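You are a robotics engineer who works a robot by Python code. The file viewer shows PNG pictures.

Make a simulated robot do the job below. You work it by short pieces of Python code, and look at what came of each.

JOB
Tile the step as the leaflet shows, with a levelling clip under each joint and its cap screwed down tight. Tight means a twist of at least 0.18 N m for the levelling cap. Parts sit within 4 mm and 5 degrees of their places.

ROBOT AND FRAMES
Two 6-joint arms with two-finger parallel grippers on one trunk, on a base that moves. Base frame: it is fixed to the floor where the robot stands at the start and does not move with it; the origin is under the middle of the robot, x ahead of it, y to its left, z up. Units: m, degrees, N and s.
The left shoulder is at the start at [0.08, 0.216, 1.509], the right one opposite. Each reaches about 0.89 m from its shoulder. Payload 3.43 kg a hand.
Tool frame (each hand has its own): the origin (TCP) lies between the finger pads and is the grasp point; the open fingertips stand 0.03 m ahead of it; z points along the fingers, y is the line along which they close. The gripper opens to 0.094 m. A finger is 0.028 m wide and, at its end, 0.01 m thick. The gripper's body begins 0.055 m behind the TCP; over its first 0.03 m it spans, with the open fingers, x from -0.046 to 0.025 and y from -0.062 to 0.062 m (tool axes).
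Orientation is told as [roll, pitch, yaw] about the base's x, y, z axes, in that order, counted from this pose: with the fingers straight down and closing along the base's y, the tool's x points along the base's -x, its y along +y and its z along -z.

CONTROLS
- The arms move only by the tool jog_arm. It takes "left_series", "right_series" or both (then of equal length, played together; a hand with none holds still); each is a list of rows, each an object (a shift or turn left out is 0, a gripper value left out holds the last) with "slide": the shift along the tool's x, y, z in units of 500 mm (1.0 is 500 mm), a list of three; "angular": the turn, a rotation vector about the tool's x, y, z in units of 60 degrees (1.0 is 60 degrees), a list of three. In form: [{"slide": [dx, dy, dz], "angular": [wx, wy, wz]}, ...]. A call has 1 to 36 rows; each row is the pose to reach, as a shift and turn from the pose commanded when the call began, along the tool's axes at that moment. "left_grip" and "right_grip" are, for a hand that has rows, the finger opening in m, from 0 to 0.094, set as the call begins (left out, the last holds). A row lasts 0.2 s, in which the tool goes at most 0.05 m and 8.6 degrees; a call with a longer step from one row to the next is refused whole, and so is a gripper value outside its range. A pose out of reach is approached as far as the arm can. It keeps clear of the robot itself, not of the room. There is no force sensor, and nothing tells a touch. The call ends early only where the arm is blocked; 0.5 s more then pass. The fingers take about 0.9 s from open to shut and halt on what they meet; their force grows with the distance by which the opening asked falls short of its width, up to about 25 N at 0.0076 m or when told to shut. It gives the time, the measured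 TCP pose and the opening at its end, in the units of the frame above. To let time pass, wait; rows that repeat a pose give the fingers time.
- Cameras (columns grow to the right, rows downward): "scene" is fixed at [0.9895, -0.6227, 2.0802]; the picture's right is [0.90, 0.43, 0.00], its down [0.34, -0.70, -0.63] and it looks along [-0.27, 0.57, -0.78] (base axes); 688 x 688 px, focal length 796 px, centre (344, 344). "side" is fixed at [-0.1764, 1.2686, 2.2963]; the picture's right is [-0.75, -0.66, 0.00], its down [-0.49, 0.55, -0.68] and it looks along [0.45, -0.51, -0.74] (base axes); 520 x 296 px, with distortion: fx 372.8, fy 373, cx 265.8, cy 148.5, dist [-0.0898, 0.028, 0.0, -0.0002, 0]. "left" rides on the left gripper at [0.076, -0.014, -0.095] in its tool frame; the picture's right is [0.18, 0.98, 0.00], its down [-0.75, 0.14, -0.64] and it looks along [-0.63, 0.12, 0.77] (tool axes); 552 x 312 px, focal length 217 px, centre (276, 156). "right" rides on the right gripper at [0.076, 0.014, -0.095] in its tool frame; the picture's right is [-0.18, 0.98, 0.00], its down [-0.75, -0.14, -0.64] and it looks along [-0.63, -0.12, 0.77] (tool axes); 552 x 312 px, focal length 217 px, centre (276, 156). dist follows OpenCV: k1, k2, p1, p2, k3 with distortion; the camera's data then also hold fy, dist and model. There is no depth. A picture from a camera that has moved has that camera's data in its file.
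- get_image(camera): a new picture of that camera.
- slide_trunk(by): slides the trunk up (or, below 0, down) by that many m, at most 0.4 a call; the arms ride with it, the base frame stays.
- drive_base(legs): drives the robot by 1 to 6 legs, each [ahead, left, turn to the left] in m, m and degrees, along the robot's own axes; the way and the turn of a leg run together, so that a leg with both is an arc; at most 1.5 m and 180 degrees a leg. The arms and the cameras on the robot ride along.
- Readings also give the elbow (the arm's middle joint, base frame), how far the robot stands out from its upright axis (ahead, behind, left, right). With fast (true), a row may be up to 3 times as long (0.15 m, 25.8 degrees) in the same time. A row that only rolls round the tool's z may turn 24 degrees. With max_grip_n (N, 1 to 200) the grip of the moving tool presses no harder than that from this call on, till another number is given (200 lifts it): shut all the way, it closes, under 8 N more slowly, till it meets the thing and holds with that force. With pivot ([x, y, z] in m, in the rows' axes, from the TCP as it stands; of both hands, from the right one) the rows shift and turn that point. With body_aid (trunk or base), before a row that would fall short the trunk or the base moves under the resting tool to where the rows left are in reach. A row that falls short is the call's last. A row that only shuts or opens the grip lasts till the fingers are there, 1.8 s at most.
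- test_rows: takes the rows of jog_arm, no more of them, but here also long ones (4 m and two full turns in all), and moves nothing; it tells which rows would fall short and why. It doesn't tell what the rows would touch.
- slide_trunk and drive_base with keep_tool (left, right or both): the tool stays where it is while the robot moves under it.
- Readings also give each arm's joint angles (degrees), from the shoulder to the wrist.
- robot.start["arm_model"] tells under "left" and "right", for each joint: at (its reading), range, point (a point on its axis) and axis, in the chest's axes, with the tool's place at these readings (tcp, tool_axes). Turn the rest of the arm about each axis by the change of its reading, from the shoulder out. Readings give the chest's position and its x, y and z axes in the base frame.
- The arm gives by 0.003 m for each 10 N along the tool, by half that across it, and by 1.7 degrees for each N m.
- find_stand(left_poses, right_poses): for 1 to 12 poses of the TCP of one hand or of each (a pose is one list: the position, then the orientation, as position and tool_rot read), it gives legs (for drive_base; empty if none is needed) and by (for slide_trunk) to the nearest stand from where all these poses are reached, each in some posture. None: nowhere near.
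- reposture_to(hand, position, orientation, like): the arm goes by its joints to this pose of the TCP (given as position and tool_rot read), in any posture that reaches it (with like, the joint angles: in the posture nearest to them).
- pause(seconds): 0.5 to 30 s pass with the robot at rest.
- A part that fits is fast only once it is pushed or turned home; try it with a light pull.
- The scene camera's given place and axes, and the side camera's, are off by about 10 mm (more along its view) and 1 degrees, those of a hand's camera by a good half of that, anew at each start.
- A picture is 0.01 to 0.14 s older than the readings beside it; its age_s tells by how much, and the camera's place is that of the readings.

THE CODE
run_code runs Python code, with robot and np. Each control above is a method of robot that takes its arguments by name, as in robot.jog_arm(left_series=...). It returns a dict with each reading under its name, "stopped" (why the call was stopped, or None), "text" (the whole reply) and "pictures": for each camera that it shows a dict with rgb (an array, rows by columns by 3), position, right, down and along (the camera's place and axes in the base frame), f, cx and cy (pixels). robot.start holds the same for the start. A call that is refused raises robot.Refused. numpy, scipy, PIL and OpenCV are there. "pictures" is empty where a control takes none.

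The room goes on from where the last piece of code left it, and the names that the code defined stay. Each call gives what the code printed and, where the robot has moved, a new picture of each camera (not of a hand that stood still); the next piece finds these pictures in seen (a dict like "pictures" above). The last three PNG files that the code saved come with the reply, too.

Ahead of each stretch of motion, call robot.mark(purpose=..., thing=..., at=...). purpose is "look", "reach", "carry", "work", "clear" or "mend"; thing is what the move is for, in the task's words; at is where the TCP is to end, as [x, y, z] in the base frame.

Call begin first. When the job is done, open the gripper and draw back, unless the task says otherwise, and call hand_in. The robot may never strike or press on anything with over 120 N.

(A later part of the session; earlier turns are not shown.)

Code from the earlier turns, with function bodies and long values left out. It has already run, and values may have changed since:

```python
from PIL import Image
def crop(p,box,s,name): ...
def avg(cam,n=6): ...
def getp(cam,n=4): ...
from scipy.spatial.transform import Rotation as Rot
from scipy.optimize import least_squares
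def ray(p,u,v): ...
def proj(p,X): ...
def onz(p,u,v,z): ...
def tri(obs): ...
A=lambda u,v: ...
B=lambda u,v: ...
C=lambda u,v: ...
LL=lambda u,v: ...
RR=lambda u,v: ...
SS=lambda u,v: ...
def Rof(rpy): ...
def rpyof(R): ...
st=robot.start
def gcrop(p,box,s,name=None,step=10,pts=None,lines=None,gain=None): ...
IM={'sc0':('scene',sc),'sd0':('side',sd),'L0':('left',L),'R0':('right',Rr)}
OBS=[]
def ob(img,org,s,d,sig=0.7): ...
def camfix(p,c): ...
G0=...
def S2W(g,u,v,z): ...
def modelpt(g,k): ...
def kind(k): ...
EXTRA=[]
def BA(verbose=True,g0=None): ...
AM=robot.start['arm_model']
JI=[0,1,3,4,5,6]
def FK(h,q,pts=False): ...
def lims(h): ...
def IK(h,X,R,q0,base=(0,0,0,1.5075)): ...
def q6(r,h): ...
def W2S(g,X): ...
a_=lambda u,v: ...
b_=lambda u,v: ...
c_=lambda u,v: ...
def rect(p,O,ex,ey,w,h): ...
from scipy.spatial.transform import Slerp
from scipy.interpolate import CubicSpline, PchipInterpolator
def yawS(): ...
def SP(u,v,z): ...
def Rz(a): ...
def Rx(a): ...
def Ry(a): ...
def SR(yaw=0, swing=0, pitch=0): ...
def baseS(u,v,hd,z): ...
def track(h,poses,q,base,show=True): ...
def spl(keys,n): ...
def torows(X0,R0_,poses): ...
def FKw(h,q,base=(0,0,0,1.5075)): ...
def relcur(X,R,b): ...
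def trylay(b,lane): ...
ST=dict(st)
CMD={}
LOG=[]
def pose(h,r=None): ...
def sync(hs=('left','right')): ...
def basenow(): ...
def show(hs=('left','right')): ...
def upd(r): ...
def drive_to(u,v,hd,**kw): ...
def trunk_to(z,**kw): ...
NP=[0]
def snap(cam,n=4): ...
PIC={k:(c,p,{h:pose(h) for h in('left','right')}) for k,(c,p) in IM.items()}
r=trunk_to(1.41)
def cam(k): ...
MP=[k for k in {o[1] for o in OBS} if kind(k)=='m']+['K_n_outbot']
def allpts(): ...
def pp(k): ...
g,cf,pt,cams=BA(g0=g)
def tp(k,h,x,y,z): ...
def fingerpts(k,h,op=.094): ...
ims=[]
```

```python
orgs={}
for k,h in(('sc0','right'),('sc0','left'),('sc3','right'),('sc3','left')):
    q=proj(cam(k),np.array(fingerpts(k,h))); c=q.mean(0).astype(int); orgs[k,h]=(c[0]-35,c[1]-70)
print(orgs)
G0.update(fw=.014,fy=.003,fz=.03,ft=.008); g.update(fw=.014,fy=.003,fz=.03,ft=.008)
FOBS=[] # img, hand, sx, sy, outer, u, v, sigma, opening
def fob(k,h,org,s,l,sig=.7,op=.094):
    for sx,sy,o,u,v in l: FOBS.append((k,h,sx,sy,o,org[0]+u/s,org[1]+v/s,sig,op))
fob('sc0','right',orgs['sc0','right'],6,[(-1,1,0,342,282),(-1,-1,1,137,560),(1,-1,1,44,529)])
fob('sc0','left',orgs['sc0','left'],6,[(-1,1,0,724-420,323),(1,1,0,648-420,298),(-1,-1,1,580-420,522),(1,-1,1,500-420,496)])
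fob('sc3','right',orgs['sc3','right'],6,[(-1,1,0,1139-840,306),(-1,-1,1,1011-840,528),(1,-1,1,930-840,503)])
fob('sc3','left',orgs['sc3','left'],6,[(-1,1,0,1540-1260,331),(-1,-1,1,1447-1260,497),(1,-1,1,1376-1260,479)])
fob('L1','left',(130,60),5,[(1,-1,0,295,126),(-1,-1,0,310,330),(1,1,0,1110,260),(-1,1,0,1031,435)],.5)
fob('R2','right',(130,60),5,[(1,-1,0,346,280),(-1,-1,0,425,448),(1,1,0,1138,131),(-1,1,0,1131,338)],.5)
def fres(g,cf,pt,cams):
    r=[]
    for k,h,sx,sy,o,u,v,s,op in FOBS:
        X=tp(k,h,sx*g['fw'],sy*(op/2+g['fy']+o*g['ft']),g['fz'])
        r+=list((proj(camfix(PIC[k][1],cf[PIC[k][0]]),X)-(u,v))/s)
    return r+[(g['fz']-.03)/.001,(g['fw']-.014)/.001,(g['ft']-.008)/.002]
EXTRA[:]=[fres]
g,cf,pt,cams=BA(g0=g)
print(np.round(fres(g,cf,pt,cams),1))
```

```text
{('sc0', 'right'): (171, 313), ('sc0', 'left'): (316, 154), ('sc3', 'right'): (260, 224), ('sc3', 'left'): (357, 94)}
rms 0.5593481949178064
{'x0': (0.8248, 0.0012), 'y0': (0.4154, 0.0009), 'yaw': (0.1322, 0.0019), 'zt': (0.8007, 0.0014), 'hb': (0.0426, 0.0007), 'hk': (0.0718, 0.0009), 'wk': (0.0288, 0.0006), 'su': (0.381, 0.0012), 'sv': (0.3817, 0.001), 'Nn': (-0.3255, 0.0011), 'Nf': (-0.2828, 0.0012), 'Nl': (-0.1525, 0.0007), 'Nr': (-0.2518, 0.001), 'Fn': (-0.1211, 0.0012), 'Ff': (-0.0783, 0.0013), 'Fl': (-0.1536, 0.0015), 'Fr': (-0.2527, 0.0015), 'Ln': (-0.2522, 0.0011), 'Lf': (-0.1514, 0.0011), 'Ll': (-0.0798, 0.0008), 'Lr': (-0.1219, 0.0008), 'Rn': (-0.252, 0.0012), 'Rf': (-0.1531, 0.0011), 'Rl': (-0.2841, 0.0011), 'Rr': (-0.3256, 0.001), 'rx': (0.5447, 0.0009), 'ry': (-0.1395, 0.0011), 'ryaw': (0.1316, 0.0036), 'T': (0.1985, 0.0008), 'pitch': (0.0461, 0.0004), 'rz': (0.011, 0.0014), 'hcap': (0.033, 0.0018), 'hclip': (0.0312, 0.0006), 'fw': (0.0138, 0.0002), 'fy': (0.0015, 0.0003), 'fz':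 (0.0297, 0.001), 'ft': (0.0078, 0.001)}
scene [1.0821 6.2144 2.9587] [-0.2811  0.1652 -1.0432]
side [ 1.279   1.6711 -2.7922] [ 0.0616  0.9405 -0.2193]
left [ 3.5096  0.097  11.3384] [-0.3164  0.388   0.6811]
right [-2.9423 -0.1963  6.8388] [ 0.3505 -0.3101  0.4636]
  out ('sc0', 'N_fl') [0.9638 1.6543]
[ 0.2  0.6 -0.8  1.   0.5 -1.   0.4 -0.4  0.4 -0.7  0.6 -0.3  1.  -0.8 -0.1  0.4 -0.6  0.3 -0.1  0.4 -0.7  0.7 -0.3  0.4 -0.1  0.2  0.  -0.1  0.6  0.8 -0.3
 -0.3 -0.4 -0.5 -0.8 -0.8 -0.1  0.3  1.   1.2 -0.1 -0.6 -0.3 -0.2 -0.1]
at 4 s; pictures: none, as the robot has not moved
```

```python
def dense(h,keys,n=120,start=None):
    # keys: list of (X,R); smooth path from the commanded pose through them
    K=[start or CMD[h]]+list(keys)
    d=[max(np.linalg.norm(b[0]-a[0])/.05,np.degrees(Rot.from_matrix(a[1].T@b[1]).magnitude())/8.6,1e-3) for a,b in zip(K,K[1:])]
    t=np.r_[0,np.cumsum(d)]; s=np.linspace(0,t[-1],n)
    X=PchipInterpolator(t,np.array([k[0] for k in K]))(s)
    Rs=Slerp(t,Rot.from_matrix([k[1] for k in K]))(s).as_matrix()
    return list(zip(X,Rs))
def cost(path,vl,va,roll=False):
    c=[0]
    for a,b in zip(path,path[1:]):
        c.append(max(np.linalg.norm(b[0]-a[0])/vl,np.degrees(Rot.from_matrix(a[1].T@b[1]).magnitude())/va,1e-7))
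    return np.cumsum(c)
def prof(C,ra=2.,rd=2.5):
    n=max(2,int(np.ceil(C+(ra+rd)/2*min(1,C/2.5))))
    return n
def sample(path,c,n,ra=2.,rd=2.5):
    t=np.linspace(0,n,20*n+1); k=min(1,n/(ra+rd)); v=np.minimum(1,np.minimum(t/(ra*k),(n-t)/(rd*k)))
    s=np.r_[0,np.cumsum((v[1:]+v[:-1])/2)]; s=(s/s[-1]*c[-1])[20::20]
    s=np.clip(s,0,c[-1])
    X=np.array([p[0] for p in path]); Xs=np.stack([np.interp(s,c,X[:,i]) for i in range(3)],1)
    Rs=Slerp(c,Rot.from_matrix([p[1] for p in path]))(s).as_matrix()
    return list(zip(Xs,Rs))
def plan(paths,vl=.042,va=7.8,n=None,**kw):
    cs={h:cost(p,vl,va) for h,p in paths.items()}
    n=n or max(prof(c[-1],**kw) for c in cs.values())
    while True:
        out={h:sample(paths[h],cs[h],n,**kw) for h in paths}
        if all(np.diff(cost([paths[h][0]]+o,.049,8.5)).max()<1 for h,o in out.items()): break
        n+=1
    return out
def check(pl,test=True):
    for h,ps in pl.items():
        print(h,len(ps),'rows',end=''); Q,E=track(h,ps,q6(ST,h),basenow()); print('   end q',Q[-1].round(0))
    if test:
        print(robot.test_rows(**{h+'_series':torows(*CMD[h],ps[:36]) for h,ps in pl.items()})['text'])
def run(pl,grip=None,hold=0,**kw):
    n=len(next(iter(pl.values())))
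    pl={h:list(ps)+[ps[-1]]*hold for h,ps in pl.items()}; n+=hold
    assert n<=36,n
    a={h+'_series':torows(*CMD[h],ps) for h,ps in pl.items()}
    for h,v in (grip or {}).items(): a[h+'_grip']=float(v)
    r=upd(robot.jog_arm(**a,**kw))
    for h,ps in pl.items(): CMD[h]=ps[-1]
    if r.get('stopped') or 'short' in r['text']: print(r['text']); sync(list(pl))
    show(list(pl)); return r
def go(h,keys,grip=None,vl=.042,va=7.8,hold=0,**kw):
    return run(plan({h:dense(h,keys)},vl,va),None if grip is None else {h:grip},hold,**kw)
def gripto(h,w,rows=1,**kw): return run({h:[CMD[h]]*rows},{h:w},**kw)
def mark(p,t,X): robot.mark(purpose=p,thing=t,at=[round(float(x),4) for x in X])
def rackS(i):
    a=W2S(g,modelpt(g,f'T{i}_nt'));b=W2S(g,modelpt(g,f'T{i}_ft')); return (a+b)/2
c=rackS(1);print(c,rackS(4))
pl=plan({'right':dense('right',[(SP(-.27,-.27,1.02),SR(0,0,4)),(SP(c[0],-.42,1.066),SR(0,0,0)),(SP(c[0],c[1],1.066),SR())])})
check(pl)
```

```text
[-0.2516 -0.5132  1.0103] [-0.2516 -0.6514  1.0103]
right 14 rows  err 0.096 maxstep [5. 4. 7. 0. 2. 5.] min [ -25.   13.   68.   -0. -115.  -26.] max [  24.   45.  100.    0. -113.   25.]
   end q [  24.   45.   68.   -0. -113.  -26.]
right hand would fall short: row 8, 9, 10, 11, 12 (row 8: joint 5 at its end (1 is at the shoulder); short by 0.03 m and 1.0 degrees; another posture of the arm reaches the last pose; with body_aid the robot looks for a place from which the rows are in reach)
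at 4 s; pictures: scene, side
```

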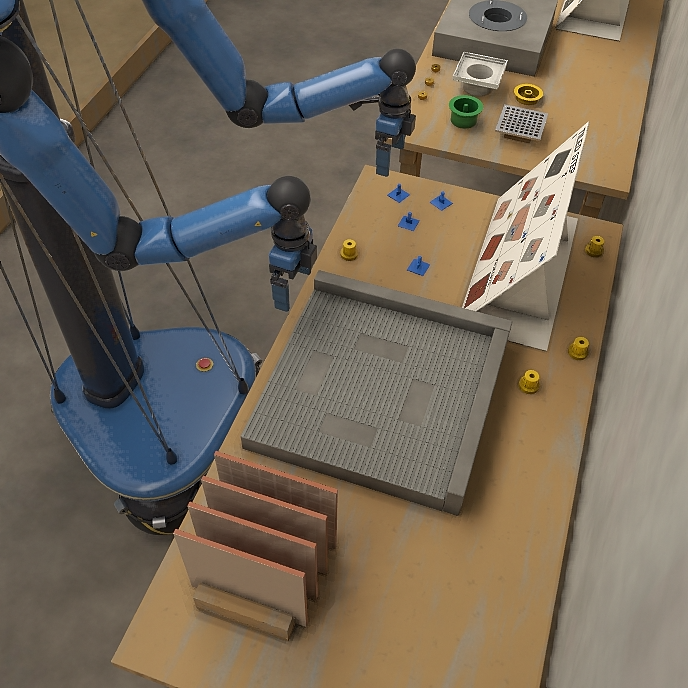

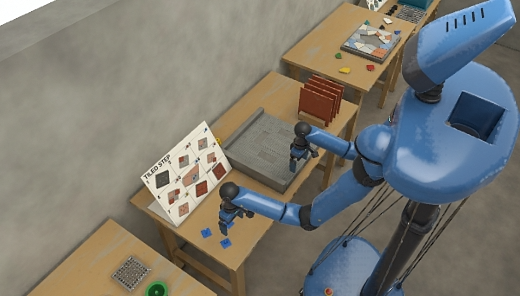

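```python
def lims(h):
    a=np.array([AM[h]['range'][j] for j in JI]).T; return a+np.array([[1.2],[-1.2]])
pl=plan({'right':dense('right',[(SP(-.27,-.27,1.01),SR(0,0,9)),(SP(c[0],-.43,1.058),SR(0,0,7)),(SP(c[0],c[1],1.058),SR(0,0,1))])})
check(pl,False)
t=robot.test_rows(right_series=torows(*CMD['right'],pl['right']))['text'];print(t)
if t.startswith('every'):
    mark('reach','first tile',SP(c[0],c[1],.983))
    run(pl,{'right':.036}); k=snap('right'); k2=snap('scene')
    q=[modelpt(g,f'T{i}_{e}') for i in(1,2,3,4) for e in('nt','ft')]
    gcrop(PIC[k][1],(100,0,450,230),4,'a.png',pts=proj(cam(k),np.array(q[::2])),lines=[proj(cam(k),np.array([q[i],q[i]+(q[i+1]-q[i])*.7])) for i in(0,2,4)],gain=.8)
```

```text
right 14 rows  err 0.0 maxstep [5. 4. 7. 1. 2. 5.] min [ -25.   13.   68.   -1. -113.  -26.] max [  24.   44.  100.    2. -110.   25.]
   end q [  24.   44.   68.    0. -111.  -26.]
every row is in reach
right S [-0.2512 -0.5121  1.0593] rot [0.2, -1.0, 7.8] open 0.0366 q [  24.1   44.3   68.1    0.8 -111.5  -26.8] | dev mm [0.4 1.1 1.3] deg(tool) [-0.2   0.   -0.22]
t 7.4 base [-0.0132  0.2728  4.9506  1.4111] stopped None
snap R4
snap sc5
at 7 s; pictures: scene, right, side, a.png
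```

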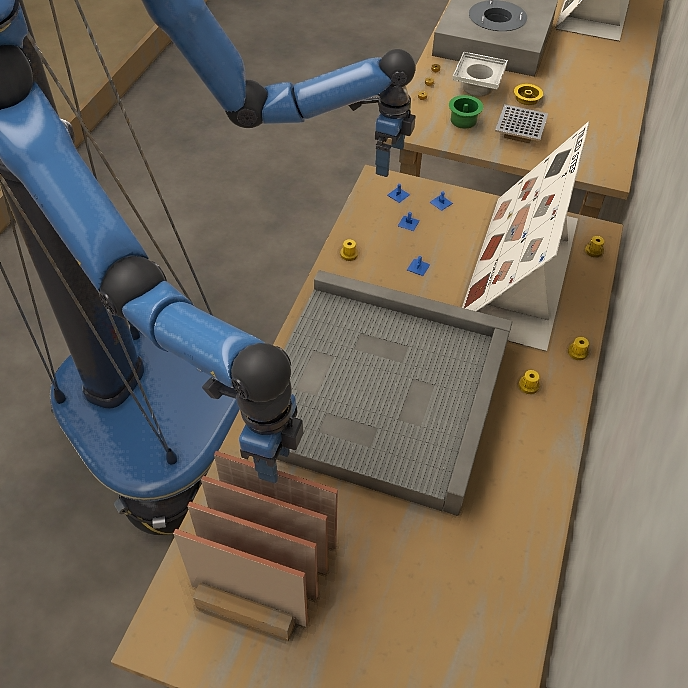

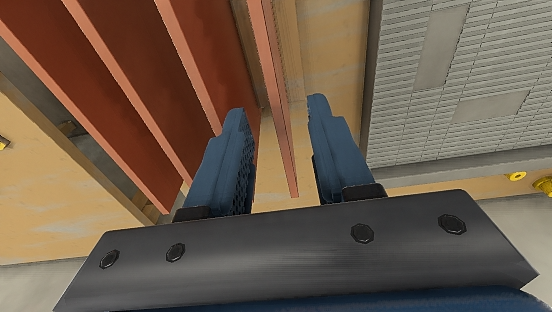

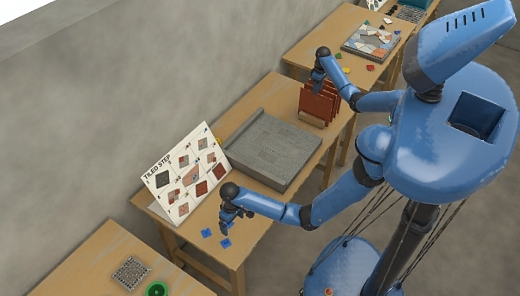

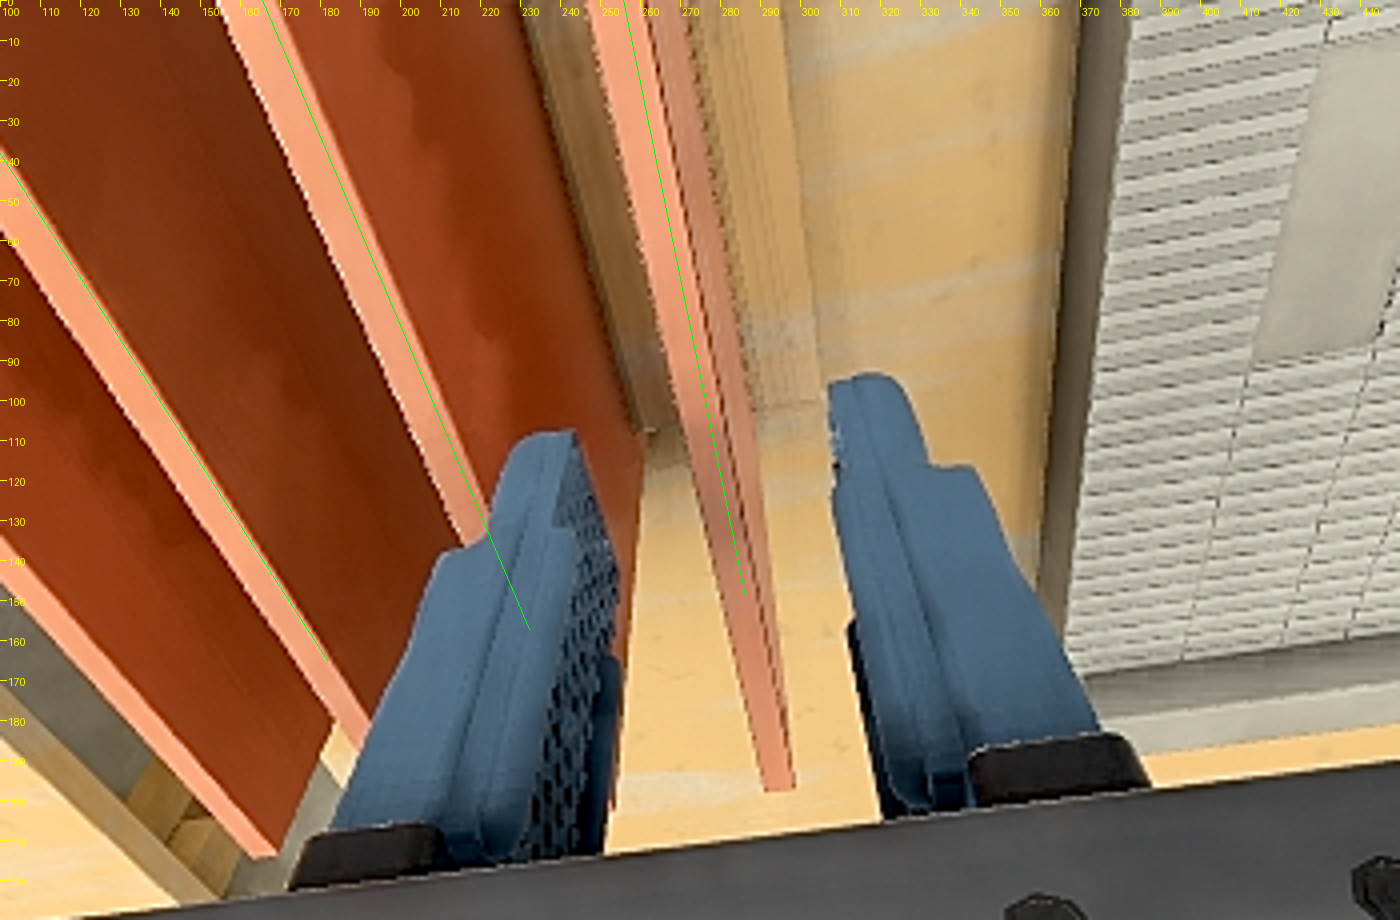

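```python
IM['R4']=PIC['R4'][:2]
ob('R4',(100,0),4,{'T1_ft':(779,790),'T4_ft':(263,856),'R_fr':(1252,362),'R_nr':(1316,47),'R_fl':(1379,347)},.7)
fob('R4','right',(100,0),4,[(1,-1,0,574,430),(1,1,0,829,384)],.5,.0362)
g,cf,pt,cams=BA(g0=g)
c4=cams['R4'];zt_=g['zt']+g['rz']+g['T']
for l in ([(590,0),(647,0)],[(680,400),(724,400)],[(765,790),(795,790)],[(215,0),(275,0)],[(463,545),(490,520)],[(0,145),(0,232)],[(0,533),(0,590)]):
    print([W2S(g,onz(c4,100+u/4,v/4,zt_)) for u,v in l])
print(rackS(1))
```

```text
rms 0.5984297177206497
{'x0': (0.8254, 0.0011), 'y0': (0.4156, 0.0009), 'yaw': (0.1327, 0.0018), 'zt': (0.8004, 0.0013), 'hb': (0.0427, 0.0007), 'hk': (0.072, 0.0009), 'wk': (0.0288, 0.0006), 'su': (0.3815, 0.0011), 'sv': (0.382, 0.0009), 'Nn': (-0.3259, 0.0011), 'Nf': (-0.2832, 0.0011), 'Nl': (-0.1526, 0.0007), 'Nr': (-0.2519, 0.0009), 'Fn': (-0.1213, 0.0012), 'Ff': (-0.0785, 0.0013), 'Fl': (-0.1537, 0.0015), 'Fr': (-0.2529, 0.0015), 'Ln': (-0.2526, 0.0011), 'Lf': (-0.1516, 0.0011), 'Ll': (-0.0799, 0.0008), 'Lr': (-0.122, 0.0008), 'Rn': (-0.2526, 0.0011), 'Rf': (-0.1532, 0.001), 'Rl': (-0.2836, 0.0011), 'Rr': (-0.3261, 0.0009), 'rx': (0.5453, 0.0008), 'ry': (-0.1401, 0.0009), 'ryaw': (0.1307, 0.0033), 'T': (0.199, 0.0007), 'pitch': (0.0462, 0.0003), 'rz': (0.0122, 0.0012), 'hcap': (0.0331, 0.0018), 'hclip': (0.0312, 0.0006), 'fw': (0.0138, 0.0001), 'fy': (0.0014, 0.0003), 'fz': (0.0297, 0.001), 'ft': (0.008, 0.0009)}
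scene [1.958  4.4028 0.7733] [-0.3552  0.1394 -1.0595]
side [ 0.9947  2.0126 -4.8203] [ 0.0863  0.9419 -0.2796]
left [ 3.5009  0.0172 11.6539] [-0.3222  0.3909  0.6664]
right [-2.5651 -0.3478  7.1985] [ 0.3412 -0.3706  0.4451]
  out ('sc0', 'N_fl') [1.0007 1.6514]
  out ('R4', 'R_fl') [-1.3687 -1.3928]
[array([-0.3154, -0.5168,  1.0117]), array([-0.314 , -0.5096,  1.0117])]
[array([-0.259 , -0.5169,  1.0117]), array([-0.2576, -0.5095,  1.0117])]
[array([-0.153 , -0.5176,  1.0117]), array([-0.1515, -0.5103,  1.0117])]
[array([-0.3244, -0.564 ,  1.0117]), array([-0.323 , -0.5564,  1.0117])]
[array([-0.2376, -0.5639,  1.0117]), array([-0.2421, -0.5569,  1.0117])]
[array([-0.315 , -0.6026,  1.0117]), array([-0.3048, -0.6107,  1.0117])]
[array([-0.2571, -0.6487,  1.0117]), array([-0.245 , -0.6583,  1.0117])]
[-0.2517 -0.514   1.0117]
at 7 s; pictures: none, as the robot has not moved
```

```python
X=SP(-.252,-.5133,.985)
mark('reach','first tile',X)
sync(['right'])
go('right',[(SP(-.252,-.5133,1.035),SR()),(X,SR())],grip=.027,vl=.03)
gripto('right',0)
k=snap('right')
```

```text
right S [-0.2512 -0.5146  0.9831] rot [-0.1, -0.1, 7.5] open 0.0266 q [  24.    42.3   57.8    0.1 -100.   -26.6] | dev mm [ 0.8 -1.3 -1.9] deg(tool) [ 0.1 -0.1  0.1]
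t 9.0 base [-0.013   0.2727  4.9506  1.4111] stopped None
right S [-0.2511 -0.5143  0.9836] rot [0.0, -0.1, 7.6] open 0.0122 q [  24.    42.4   57.7    0.1 -100.1  -26.7] | dev mm [ 0.9 -1.  -1.4] deg(tool) [ 0.  -0.1  0. ]
t 9.7 base [-0.013   0.2728  4.9506  1.4111] stopped None
snap R6
at 10 s; pictures: scene, right, side
```

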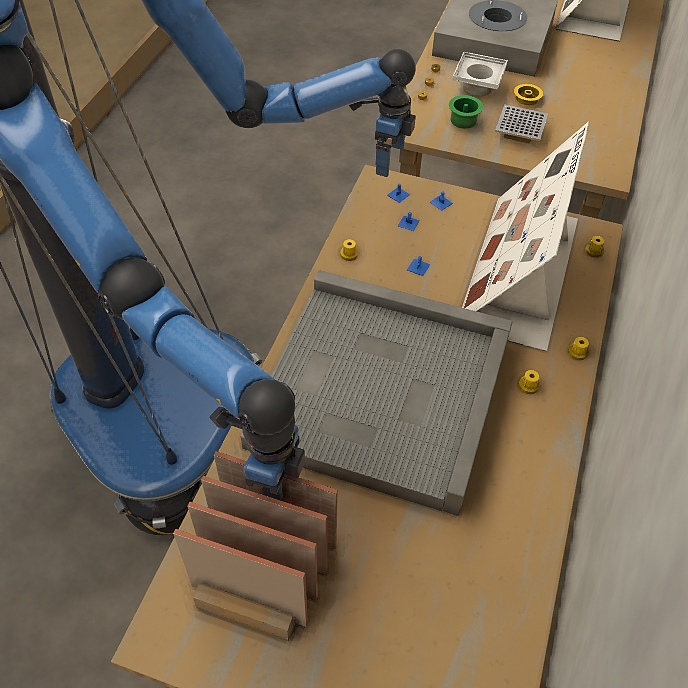

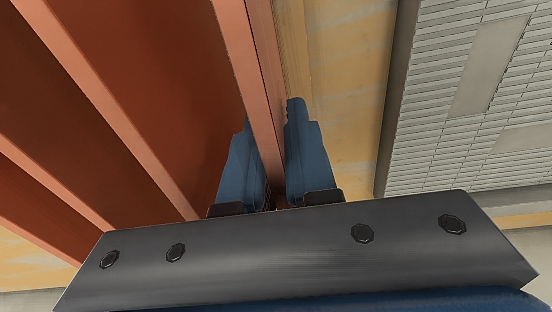

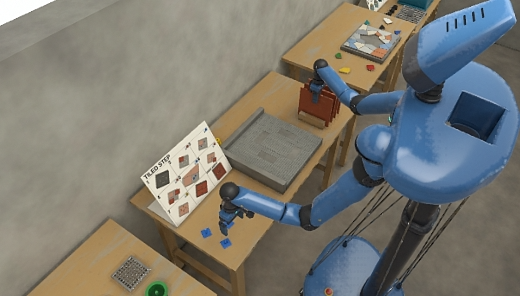

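```python
CMD['right']=(CMD['right'][0]+Rz(yawS())@np.array([-.0004,-.0011,-.0013]),CMD['right'][1])
k=snap('right')
gcrop(PIC[k][1],(190,60,370,230),6,'a.png',gain=.6,pts=proj(cam(k),np.array([tp(k,'right',.0138,s*y,.03) for s in(1,-1) for y in(.004,.0075)])))
print(LOG[-1]['text'])
```

```text
snap R7
time_s: 9.7
left_position: [0.4521, 0.7279, 0.9551]
left_tool_rot: [0.0, 0.1, 5.0]
left_opening: 0.0941
left_joint angles: [25.0, 19.6, 0.0, 91.0, 0.0, -110.6, -25.0]
left_elbow: [0.1857, 0.5724, 1.0842]
right_position: [0.6446, -0.1274, 0.9836]
right_tool_rot: [0.0, -0.1, 7.6]
right_opening: 0.0122
right_joint angles: [24.0, 42.4, 0.0, 57.7, 0.1, -100.1, -26.7]
right_elbow: [0.3438, -0.0217, 1.1668]
right joints allow a turn about the tool's z of: [190.0, -140.0]
trunk travel left (down, up): [-0.742, 0.098]
robot x, y, heading: [-0.016, 0.2747, 4.9]
stands out: [0.67, 0.342, 0.475, 0.507]
chest position: [-0.013, 0.2728, 1.4111]
chest axes: [[0.9963, 0.0863, -0.0003], [-0.0863, 0.9963, -0.0001], [0.0002, 0.0001, 1.0]]
at 10 s; pictures: a.png
```

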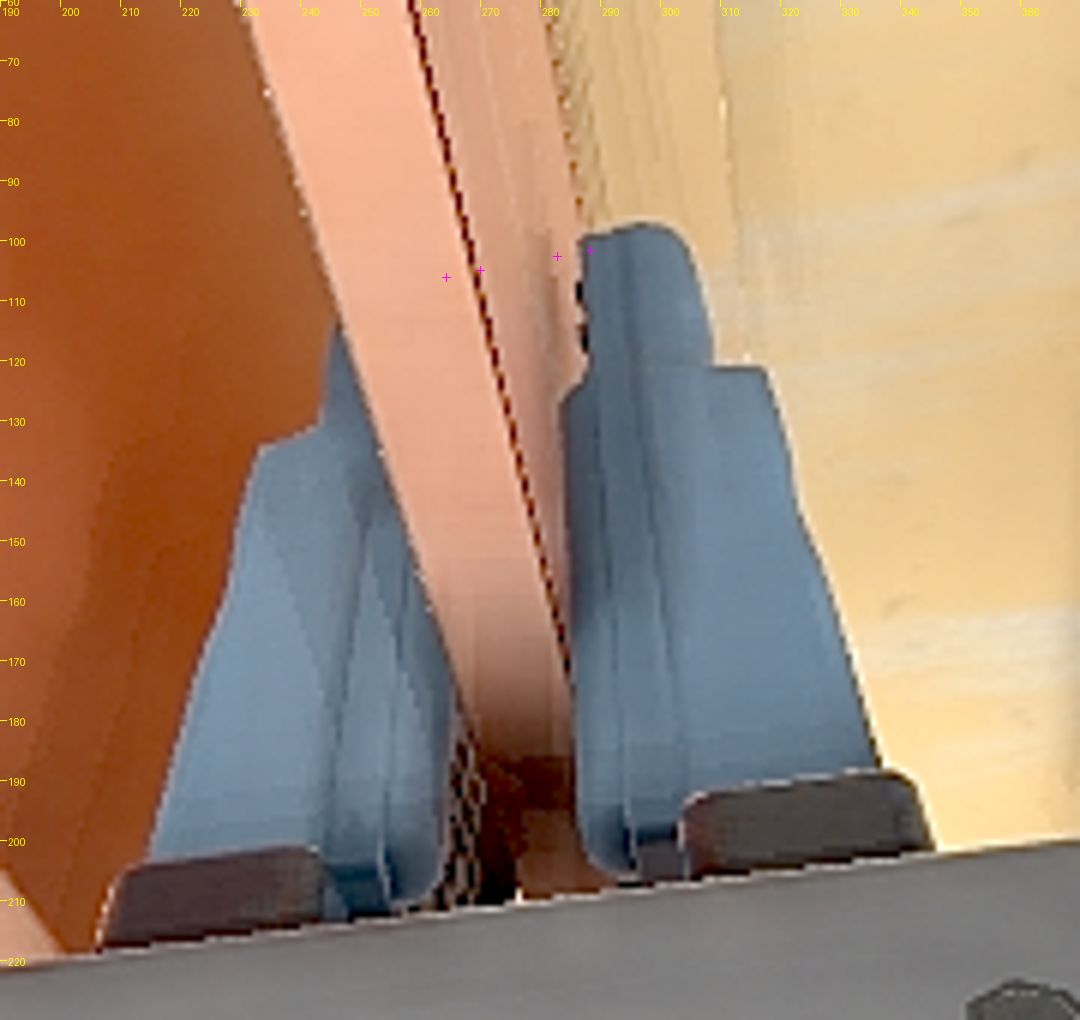

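```python
upd(robot.pause(seconds=.5)); show()
```

```text
left S [-0.3287  0.3589  0.9551] rot [0.0, 0.1, 5.0] open 0.0941 q [  25.    19.6   91.     0.  -110.6  -25. ] | dev mm [-0.7 -0.5  0.5] deg(tool) [0. 0. 0.]
right S [-0.251  -0.5144  0.9836] rot [0.0, -0.1, 7.6] open 0.0122 q [  24.1   42.5   57.7    0.2 -100.1  -26.7] | dev mm [ 1.4 -0.  -0.1] deg(tool) [ 0.  -0.1  0. ]
t 10.2 base [-0.013   0.2728  4.9506  1.4111] stopped None
at 10 s; pictures: scene, side
```

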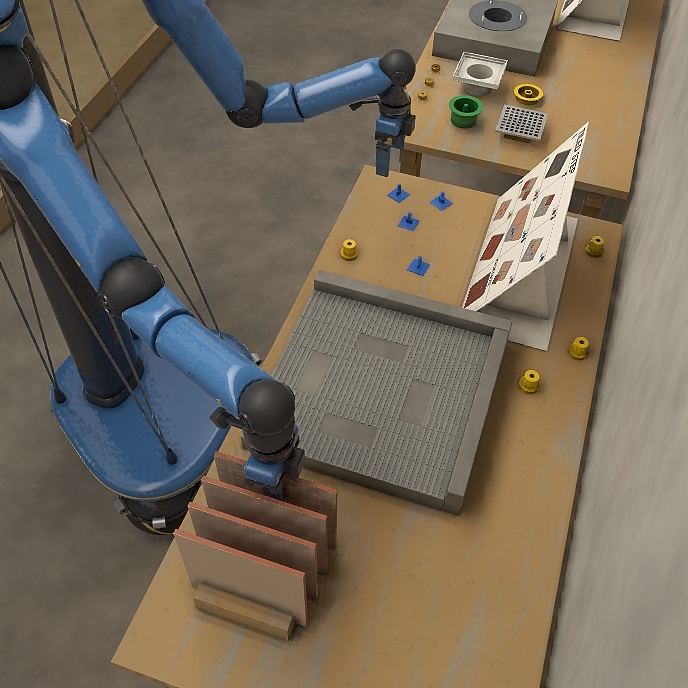

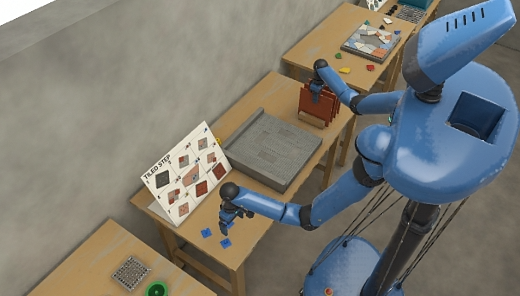

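```python
def tcam(k,h):
    c=cam(k);X,R=PIC[k][2][h]; q=dict(c); q['position']=R.T@(c['position']-X)
    for a in('right','down','along'): q[a]=R.T@c[a]
    return q
# same finger seen at several openings = several views of it
def fview(k,op,sy):
    q=tcam(k,'right'); q['position']=q['position']-np.array([0,sy*op/2,0]); return q
a=fview('R2',.0938,1);b=fview('R4',.0364,1);c7=fview('R7',.0122,1)
print('tip',tri([(a,130+1138/5,60+131/5),(b,100+829/4,384/4),(c7,190+581/6,60+237/6)]))
print('rim top',tri([(b,100+833/4,490/4),(c7,190+560/6,60+402/6),(a,130+1190/5,60+268/5)]))
print('step outer',tri([(a,130+1387/5,60+230/5),(b,100+973/4,466/4),(c7,190+765/6,60+367/6)]))
print('step inner',tri([(a,130+1314/5,60+226/5),(b,100+929/4,464/4),(c7,190+714/6,60+366/6)]))
q=tcam('R7','right')
ls=[proj(q,np.array([[x,y,.03],[x,y,-.045]])) for x,y in((.0138,.0061),(.016,.004),(.016,-.004))]
ls+=[proj(q,np.array([[.05,y,-.028],[-.02,y,-.028]])) for y in(.004,-.004)]
gcrop(PIC['R7'][1],(220,80,340,220),7,'a.png',gain=.6,lines=ls)
gcrop(PIC['R2'][1],(140,105,230,230),8,'b.png',gain=.5)
```

```text
tip (array([0.0156, 0.0007, 0.0275]), [0.3, 0.7, 1.0])
rim top (array([ 0.0143, -0.0022,  0.0002]), [0.4, 1.0, 0.7])
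step outer (array([ 0.0153,  0.0144, -0.0011]), [0.4, 0.4, 0.8])
step inner (array([0.0133, 0.0105, 0.0044]), [0.1, 0.5, 0.4])
at 10 s; pictures: a.png, b.png
```

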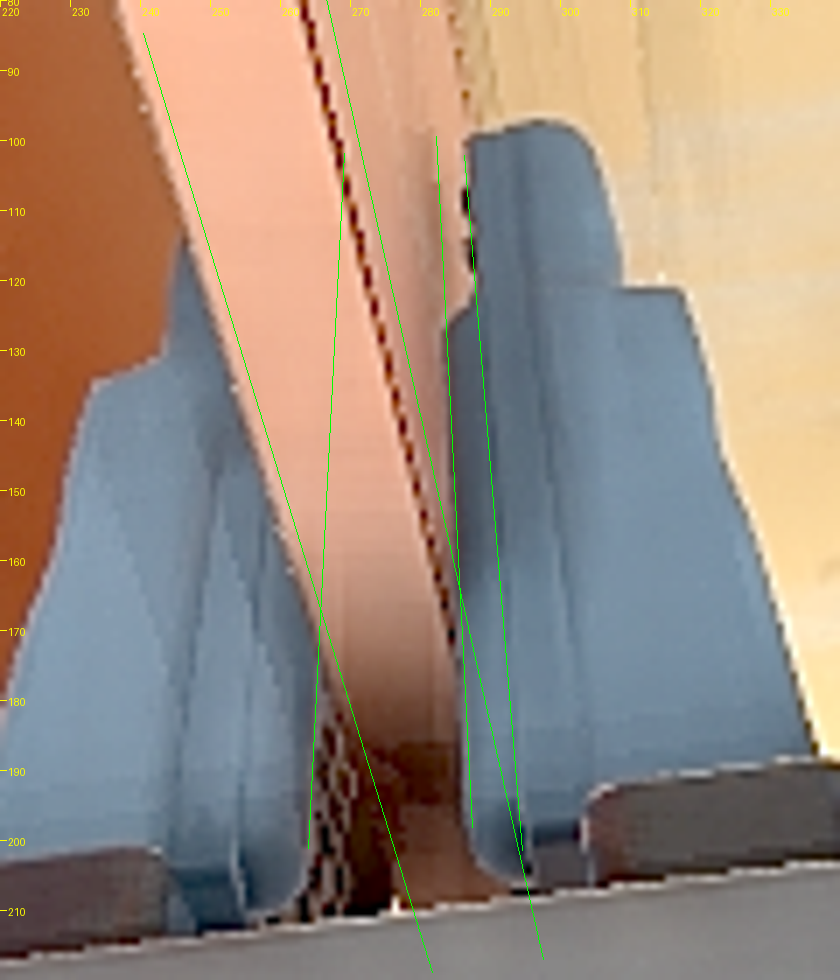

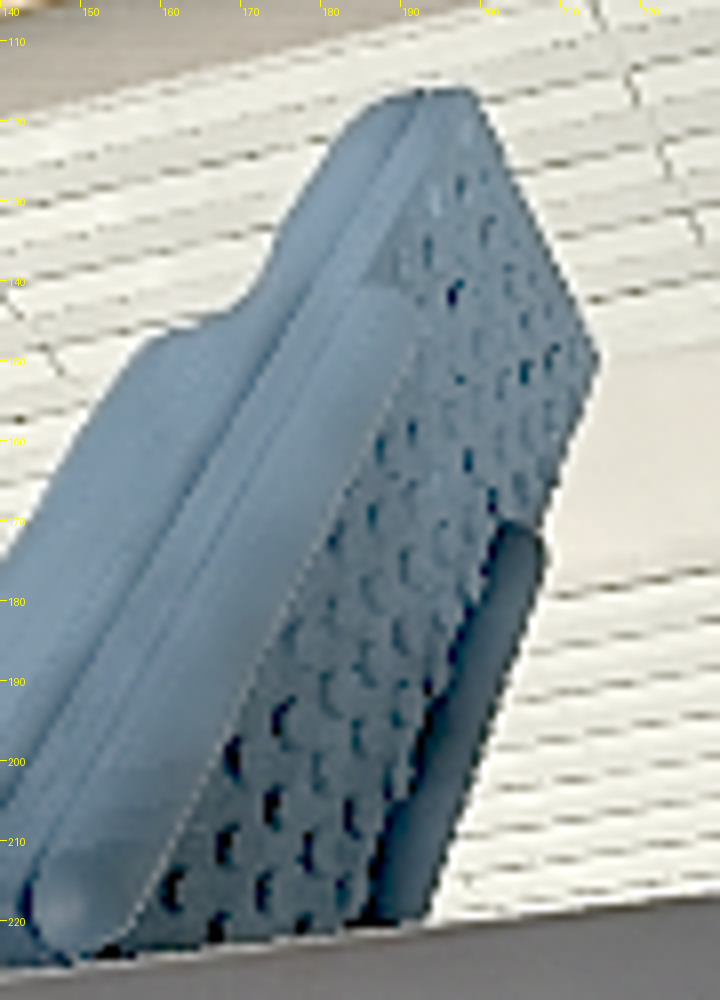

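```python
def jpath(h,qs,n=200,w=None):
    b=basenow(); P_=[FKw(h,q,b) for q in qs]
    d=[max(np.linalg.norm(y[0]-x[0])/.05,np.degrees(Rot.from_matrix(x[1].T@y[1]).magnitude())/8.6,1e-3) for x,y in zip(P_,P_[1:])]
    t=np.r_[0,np.cumsum(d)]; Q=PchipInterpolator(t,np.array(qs))(np.linspace(0,t[-1],n))
    return [FKw(h,q,b) for q in Q],Q
def blend(path,A,Bp):
    # shift a model path so that it starts at A and ends at Bp exactly
    n=len(path);out=[]
    d0=A[0]-path[0][0];d1=Bp[0]-path[-1][0]
    r0=Rot.from_matrix(A[1]@path[0][1].T).as_rotvec();r1=Rot.from_matrix(Bp[1]@path[-1][1].T).as_rotvec()
    for i,(X,R) in enumerate(path):
        s=i/(n-1);w0=max(0,1-s*3);w1=max(0,1-(1-s)*5)
        out.append((X+w0*d0+w1*d1,Rot.from_rotvec(w0*r0+w1*r1).as_matrix()@R))
    return out
def ikq(h,X,R,q0):
    q,e=IK(h,X,R,np.array(q0,float),basenow())
    if e>.005: print('IK miss',e,q.round(0))
    return q
def planar(u,z,az,swing,q0,h='right'):
    # tool in the arm's plane, closing axis in that plane; az = azimuth of the plane rel. step
    b=basenow(); sh=W2S(g,Rz(b[2])@np.array(AM[h]['point'][1])+[b[0],b[1],b[3]])
    v=sh[1]+(u-sh[0])*np.tan(np.radians(az))
    X,R=SP(u,v,z),SR(-90+az,swing)
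    q0=np.array(q0,float); j1=-(az+yawS()-b[2])
    def f(x):
        Xq,Rq=FKw(h,[j1,x[0],x[1],0,x[2],90],b); return np.r_[(Xq-X)*10,Rq[:,2]-R[:,2]]
    s=least_squares(f,q0[[1,2,4]]); return np.array([j1,s.x[0],s.x[1],0,s.x[2],90])
def tilec(X,R,dep=.028): return np.array([W2S(g,X+R@[x,0,z]) for x in(.1,-.1) for z in(-dep,.2-dep)])
def carry_keys(v0,lane,az,zl=1.038,zend=.895):
    q0=q6(ST,'right'); X0=W2S(g,CMD['right'][0])
    q1=ikq('right',SP(X0[0],X0[1],zl-.012),SR(),q0)
    q2=ikq('right',SP(X0[0]-.008,v0+.055,zl+.004),SR(-18,2),q1)
    q3=ikq('right',SP(-.29,min(v0+.16,-.33),zl),SR(-62,14),q2)
    q4=planar(-.335,1.02,az,42,q3)
    q5=planar(-.385,.965,az,68,q4)
    qe=ikq('right',SP(-.424,lane,zend),SR(-90,90),[-45,-15,80,60,40,40] if lane>-.2 else [0,-20,80,0,30,90])
    return [q0,q1,q2,q3,q4,q5,qe]
qs=carry_keys(-.5144,-.112,0)
for q in qs: print(q.round(0),W2S(g,FKw('right',q,basenow())[0]))
path,Q=jpath('right',qs); path=blend(path,CMD['right'],(SP(-.424,-.112,.895),SR(-90,90)))
pl=plan({'right':path},vl=.04,va=7.5)
for X,R in pl['right']:
    tc=tilec(X,R); print(W2S(g,X).round(3),'tors %.2f'%R[2,0],'zmin %.3f'%tc[:,2].min(),'vmin %.3f vmax %.3f umax %.3f'%(tc[:,1].min(),tc[:,1].max(),tc[:,0].max()))
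check(pl)
```

```text
IK miss 0.0078080051277360585 [  20.   39.   75.    2. -114.   -4.]
[  24.   42.   58.    0. -100.  -27.] [-0.2516 -0.5155  0.984 ]
[  24.   43.   64.   -0. -107.  -27.] [-0.2524 -0.5144  1.026 ]
[  20.   39.   75.    2. -114.   -4.] [-0.2601 -0.4595  1.0417]
[  13.   24.  100.   10. -113.   51.] [-0.29   -0.3544  1.038 ]
[ -3.  -4. 123.   0. -78.  90.] [-0.335  -0.2498  1.02  ]
[ -3. -24. 116.   0. -24.  90.] [-0.385  -0.2498  0.965 ]
[-45. -17.  84.  67.  47.  33.] [-0.424 -0.112  0.895]
[-0.252 -0.515  0.994] tors 0.00 zmin 0.821 vmin -0.515 vmax -0.515 umax -0.152
[-0.253 -0.514  1.023] tors 0.00 zmin 0.851 vmin -0.514 vmax -0.514 umax -0.153
[-0.256 -0.493  1.042] tors 0.00 zmin 0.870 vmin -0.504 vmax -0.482 umax -0.157
[-0.26  -0.472  1.041] tors 0.00 zmin 0.869 vmin -0.495 vmax -0.445 umax -0.162
[-0.26  -0.454  1.042] tors -0.02 zmin 0.869 vmin -0.489 vmax -0.414 umax -0.162
[-0.26  -0.438  1.044] tors -0.04 zmin 0.869 vmin -0.485 vmax -0.385 umax -0.160
[-0.262 -0.422  1.046] tors -0.06 zmin 0.869 vmin -0.480 vmax -0.356 umax -0.162
[-0.265 -0.407  1.046] tors -0.06 zmin 0.871 vmin -0.475 vmax -0.327 umax -0.167
[-0.271 -0.39   1.045] tors -0.04 zmin 0.872 vmin -0.468 vmax -0.299 umax -0.176
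[-0.279 -0.372  1.042] tors -0.02 zmin 0.873 vmin -0.458 vmax -0.271 umax -0.189
[-0.292 -0.351  1.037] tors 0.00 zmin 0.870 vmin -0.444 vmax -0.243 umax -0.209
[-0.301 -0.328  1.033] tors -0.00 zmin 0.868 vmin -0.425 vmax -0.218 umax -0.220
[-0.306 -0.306  1.032] tors -0.02 zmin 0.869 vmin -0.405 vmax -0.198 umax -0.223
[-0.311 -0.286  1.032] tors -0.03 zmin 0.874 vmin -0.386 vmax -0.181 umax -0.222
[-0.317 -0.268  1.033] tors -0.02 zmin 0.884 vmin -0.368 vmax -0.166 umax -0.221
[-0.326 -0.254  1.03 ] tors -0.01 zmin 0.894 vmin -0.354 vmax -0.153 umax -0.219
[-0.345 -0.25   1.005] tors -0.00 zmin 0.882 vmin -0.350 vmax -0.150 umax -0.224
[-0.368 -0.25   0.973] tors -0.00 zmin 0.862 vmin -0.350 vmax -0.150 umax -0.237
[-0.386 -0.25   0.956] tors -0.00 zmin 0.863 vmin -0.350 vmax -0.150 umax -0.242
[-0.388 -0.25   0.959] tors -0.00 zmin 0.886 vmin -0.350 vmax -0.150 umax -0.233
[-0.381 -0.246  0.972] tors 0.00 zmin 0.919 vmin -0.347 vmax -0.144 umax -0.216
[-0.377 -0.226  0.98 ] tors 0.01 zmin 0.945 vmin -0.328 vmax -0.116 umax -0.202
[-0.378 -0.196  0.982] tors 0.03 zmin 0.964 vmin -0.299 vmax -0.075 umax -0.195
[-0.387 -0.16   0.976] tors 0.05 zmin 0.970 vmin -0.264 vmax -0.032 umax -0.200
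[-0.401 -0.132  0.954] tors 0.07 zmin 0.945 vmin -0.234 vmax -0.007 umax -0.216
[-0.414 -0.118  0.922] tors 0.05 zmin 0.916 vmin -0.220 vmax -0.006 umax -0.235
[-0.421 -0.113  0.901] tors 0.01 zmin 0.900 vmin -0.214 vmax -0.010 umax -0.248
[-0.424 -0.112  0.895] tors -0.00 zmin 0.895 vmin -0.212 vmax -0.012 umax -0.252
right 28 rows  err 0.002 maxstep [11.  8.  8. 17. 16. 15.] min [ -45.  -24.   59.   -0. -114.  -27.] max [ 24.  43. 123.  67.  47.  90.]
   end q [-45. -17.  84.  67.  47.  33.]
every row is in reach
at 10 s; pictures: scene, side
```

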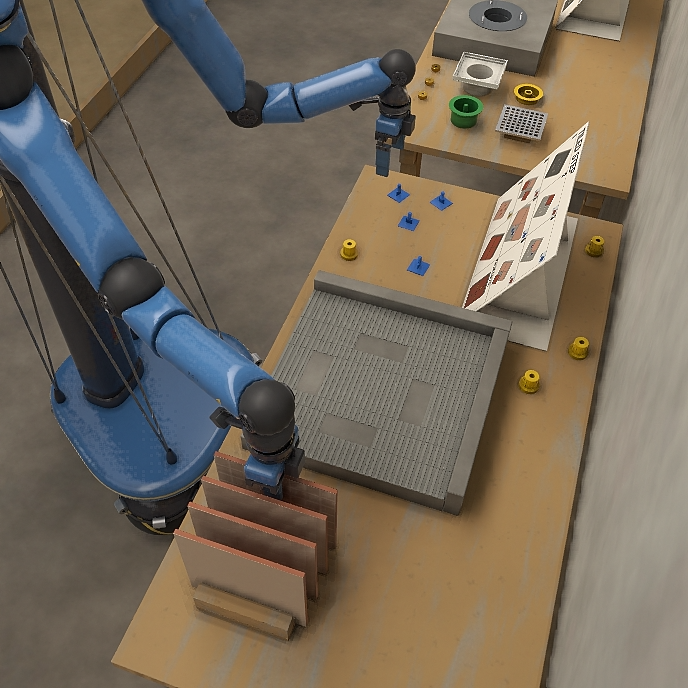

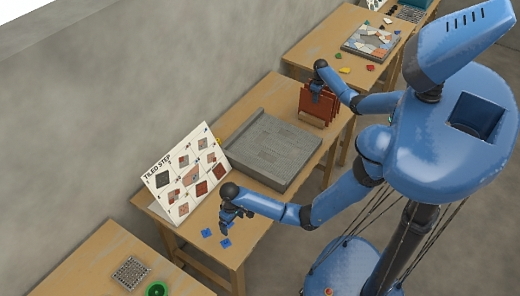

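```python
def shoulderS(h='right'):
    b=basenow(); return W2S(g,Rz(b[2])@np.array(AM[h]['point'][1])+[b[0],b[1],b[3]])
def carry_keys(lane,az,zl=1.038,zend=.895,ue=-.424):
    q0=q6(ST,'right'); X0=W2S(g,CMD['right'][0]); v0=X0[1]; qs=[q0]
    sh=shoulderS(); vp=sh[1]+(-.335-sh[0])*np.tan(np.radians(az))
    qs.append(ikq('right',SP(X0[0],X0[1],zl-.012),SR(),qs[-1]))
    qs.append(ikq('right',SP(X0[0]-.004,v0+.05,zl),SR(-15,3),qs[-1]))
    qs.append(ikq('right',SP(-.27,v0+(vp-v0)*.45,zl),SR(-42,10),qs[-1]))
    qs.append(ikq('right',SP(-.295,v0+(vp-v0)*.75,zl-.003),SR(-70,22),qs[-1]))
    for u,z,s in((-.33,1.02,42),(-.36,.995,60),(-.385,.965,76),(-.402,.935,87)): qs.append(planar(u,z,az,s,qs[-1]))
    vp=W2S(g,FKw('right',qs[-1],basenow())[0])[1]; sg=np.sign(lane-vp)
    for f,u,z in((.15,-.408,.925),(.4,-.414,.915),(.7,-.42,.904),(1,ue,zend)):
        qs.append(ikq('right',SP(u,vp+(lane-vp)*f,z),SR(-90+az*(1-f)**1.5,90 if f>.2 else 89),qs[-1]+[0,0,0,sg*15,5,-sg*15]))
    return qs
def report(pl):
    for X,R in pl['right']:
        tc=tilec(X,R); print(W2S(g,X).round(3),'tors %.2f'%R[2,0],'zmin %.3f'%tc[:,2].min(),'vmin %.3f vmax %.3f umax %.3f'%(tc[:,1].min(),tc[:,1].max(),tc[:,0].max()))
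qs=carry_keys(-.112,6)
for q in qs: print(q.round(0),W2S(g,FKw('right',q,basenow())[0]))
path,Q=jpath('right',qs); path=blend(path,CMD['right'],(SP(-.424,-.112,.895),SR(-90,90)))
pl=plan({'right':path},vl=.036,va=7.5,rd=3.5)
report(pl);check(pl)
```

```text
IK miss 0.022170595481914447 [  15.   30.   90.   10. -114.   29.]
[  24.   42.   58.    0. -100.  -27.] [-0.2516 -0.5155  0.984 ]
[  24.   43.   64.   -0. -107.  -27.] [-0.2524 -0.5144  1.026 ]
[  21.   40.   73.    3. -113.   -7.] [-0.2564 -0.4644  1.038 ]
[  15.   30.   90.   10. -114.   29.] [-0.2695 -0.3743  1.0372]
[   5.   16.  109.   10. -105.   67.] [-0.295  -0.2808  1.035 ]
[ -9.  -3. 122.   0. -78.  90.] [-0.33   -0.2025  1.02  ]
[ -9. -17. 122.   0. -44.  90.] [-0.36   -0.2056  0.995 ]
[ -9. -25. 112.   0. -11.  90.] [-0.385  -0.2082  0.965 ]
[ -9. -25.  99.   0.  13.  90.] [-0.402 -0.21   0.935]
[-15. -24.  96.  24.  19.  67.] [-0.408  -0.1953  0.925 ]
[-26. -23.  92.  46.  29.  48.] [-0.414  -0.1708  0.915 ]
[-37. -21.  88.  60.  39.  37.] [-0.42   -0.1414  0.904 ]
[-45. -17.  84.  67.  47.  33.] [-0.424 -0.112  0.895]
[-0.252 -0.515  0.992] tors 0.00 zmin 0.820 vmin -0.515 vmax -0.515 umax -0.152
[-0.253 -0.514  1.019] tors 0.00 zmin 0.846 vmin -0.514 vmax -0.514 umax -0.153
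[-0.255 -0.496  1.038] tors 0.00 zmin 0.866 vmin -0.505 vmax -0.486 umax -0.155
[-0.257 -0.473  1.038] tors 0.01 zmin 0.865 vmin -0.495 vmax -0.446 umax -0.159
[-0.256 -0.451  1.039] tors -0.01 zmin 0.866 vmin -0.485 vmax -0.409 umax -0.156
[-0.257 -0.428  1.04 ] tors -0.03 zmin 0.866 vmin -0.474 vmax -0.370 umax -0.155
[-0.261 -0.404  1.039] tors -0.03 zmin 0.867 vmin -0.461 vmax -0.331 umax -0.159
[-0.267 -0.381  1.038] tors -0.02 zmin 0.867 vmin -0.449 vmax -0.296 umax -0.168
[-0.274 -0.361  1.037] tors -0.02 zmin 0.867 vmin -0.437 vmax -0.266 umax -0.179
[-0.279 -0.341  1.037] tors -0.02 zmin 0.868 vmin -0.425 vmax -0.239 umax -0.185
[-0.283 -0.32   1.038] tors -0.03 zmin 0.871 vmin -0.411 vmax -0.212 umax -0.189
[-0.29  -0.295  1.037] tors -0.01 zmin 0.874 vmin -0.391 vmax -0.182 umax -0.195
[-0.301 -0.264  1.033] tors 0.01 zmin 0.875 vmin -0.363 vmax -0.146 umax -0.204
[-0.309 -0.236  1.031] tors 0.00 zmin 0.881 vmin -0.336 vmax -0.120 umax -0.206
[-0.318 -0.214  1.031] tors -0.00 zmin 0.890 vmin -0.315 vmax -0.101 umax -0.205
[-0.331 -0.203  1.018] tors -0.00 zmin 0.891 vmin -0.304 vmax -0.091 umax -0.205
[-0.347 -0.204  0.998] tors -0.00 zmin 0.886 vmin -0.306 vmax -0.091 umax -0.206
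[-0.357 -0.205  0.993] tors -0.00 zmin 0.899 vmin -0.307 vmax -0.091 umax -0.204
[-0.365 -0.206  0.994] tors -0.00 zmin 0.919 vmin -0.308 vmax -0.091 umax -0.200
[-0.381 -0.208  0.972] tors -0.00 zmin 0.918 vmin -0.310 vmax -0.091 umax -0.208
[-0.386 -0.208  0.962] tors -0.00 zmin 0.928 vmin -0.311 vmax -0.091 umax -0.208
[-0.4   -0.21   0.937] tors -0.00 zmin 0.926 vmin -0.312 vmax -0.092 umax -0.219
[-0.411 -0.185  0.921] tors 0.00 zmin 0.920 vmin -0.287 vmax -0.074 umax -0.232
[-0.418 -0.154  0.909] tors 0.00 zmin 0.909 vmin -0.255 vmax -0.049 umax -0.243
[-0.422 -0.131  0.9  ] tors -0.00 zmin 0.900 vmin -0.231 vmax -0.030 umax -0.249
[-0.424 -0.117  0.896] tors -0.00 zmin 0.895 vmin -0.217 vmax -0.017 umax -0.251
[-0.424 -0.112  0.895] tors -0.00 zmin 0.895 vmin -0.212 vmax -0.012 umax -0.252
right 27 rows  err 0.0 maxstep [12.  8.  9. 35. 17. 33.] min [ -45.  -25.   59.   -0. -114.  -27.] max [ 24.  43. 122.  67.  47.  90.]
   end q [-45. -17.  84.  67.  47.  33.]
every row is in reach
at 10 s; pictures: scene, side
```

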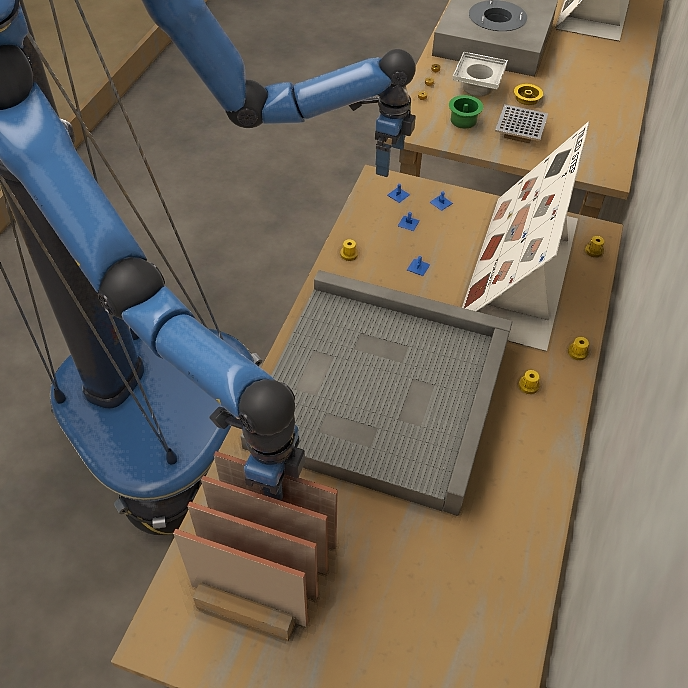

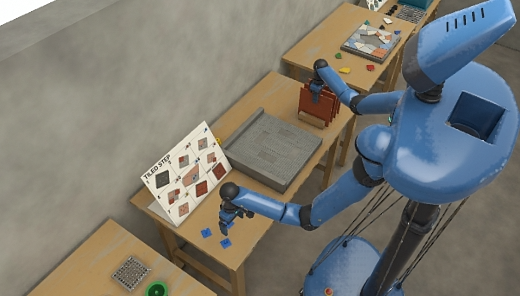

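```python
def planj(h,path,Q,vl=.036,va=7.5,vj=14,ra=2.,rd=3.):
    c=np.r_[0,np.cumsum(np.maximum(np.diff(cost(path,vl,va)),np.abs(np.diff(Q,axis=0)).max(1)/vj))]
    n=prof(c[-1],ra,rd)
    while True:
        o=sample(path,c,n,ra,rd)
        if np.diff(cost([path[0]]+o,.049,8.5)).max()<1: return {h:o}
        n+=1
isp=[i for i,p in enumerate(path) if W2S(g,p[0])[1]>-.375][0]
mark('carry','first tile',SP(-.424,-.104,.848))
run(planj('right',path[:isp+1],Q[:isp+1]))
k=snap('right');k2=snap('scene')
X,R=pose('right')
def tilebox(X,R,dep=.028,dx=0,t=.004):
    return [np.array([X+R@[x+dx,y,z] for x,z in((.1,-dep),(-.1,-dep),(-.1,.2-dep),(.1,.2-dep),(.1,-dep))]) for y in(-t,t)]
gcrop(PIC[k2][1],(180,330,420,560),5,'a.png',lines=[proj(cam(k2),b) for b in tilebox(X,R)[:1]])
```

```text
right S [-0.2687 -0.3734  1.0366] rot [10.6, -1.1, -34.6] open 0.0122 q [  14.5   29.4   90.3    9.8 -113.8   29.5] | dev mm [ 1.1  0.3 -0.6] deg(tool) [ 0.04 -0.14 -0.18]
t 13.4 base [-0.0108  0.2725  4.9506  1.4117] stopped None
snap R8
snap sc9
at 13 s; pictures: scene, right, side, a.png
```

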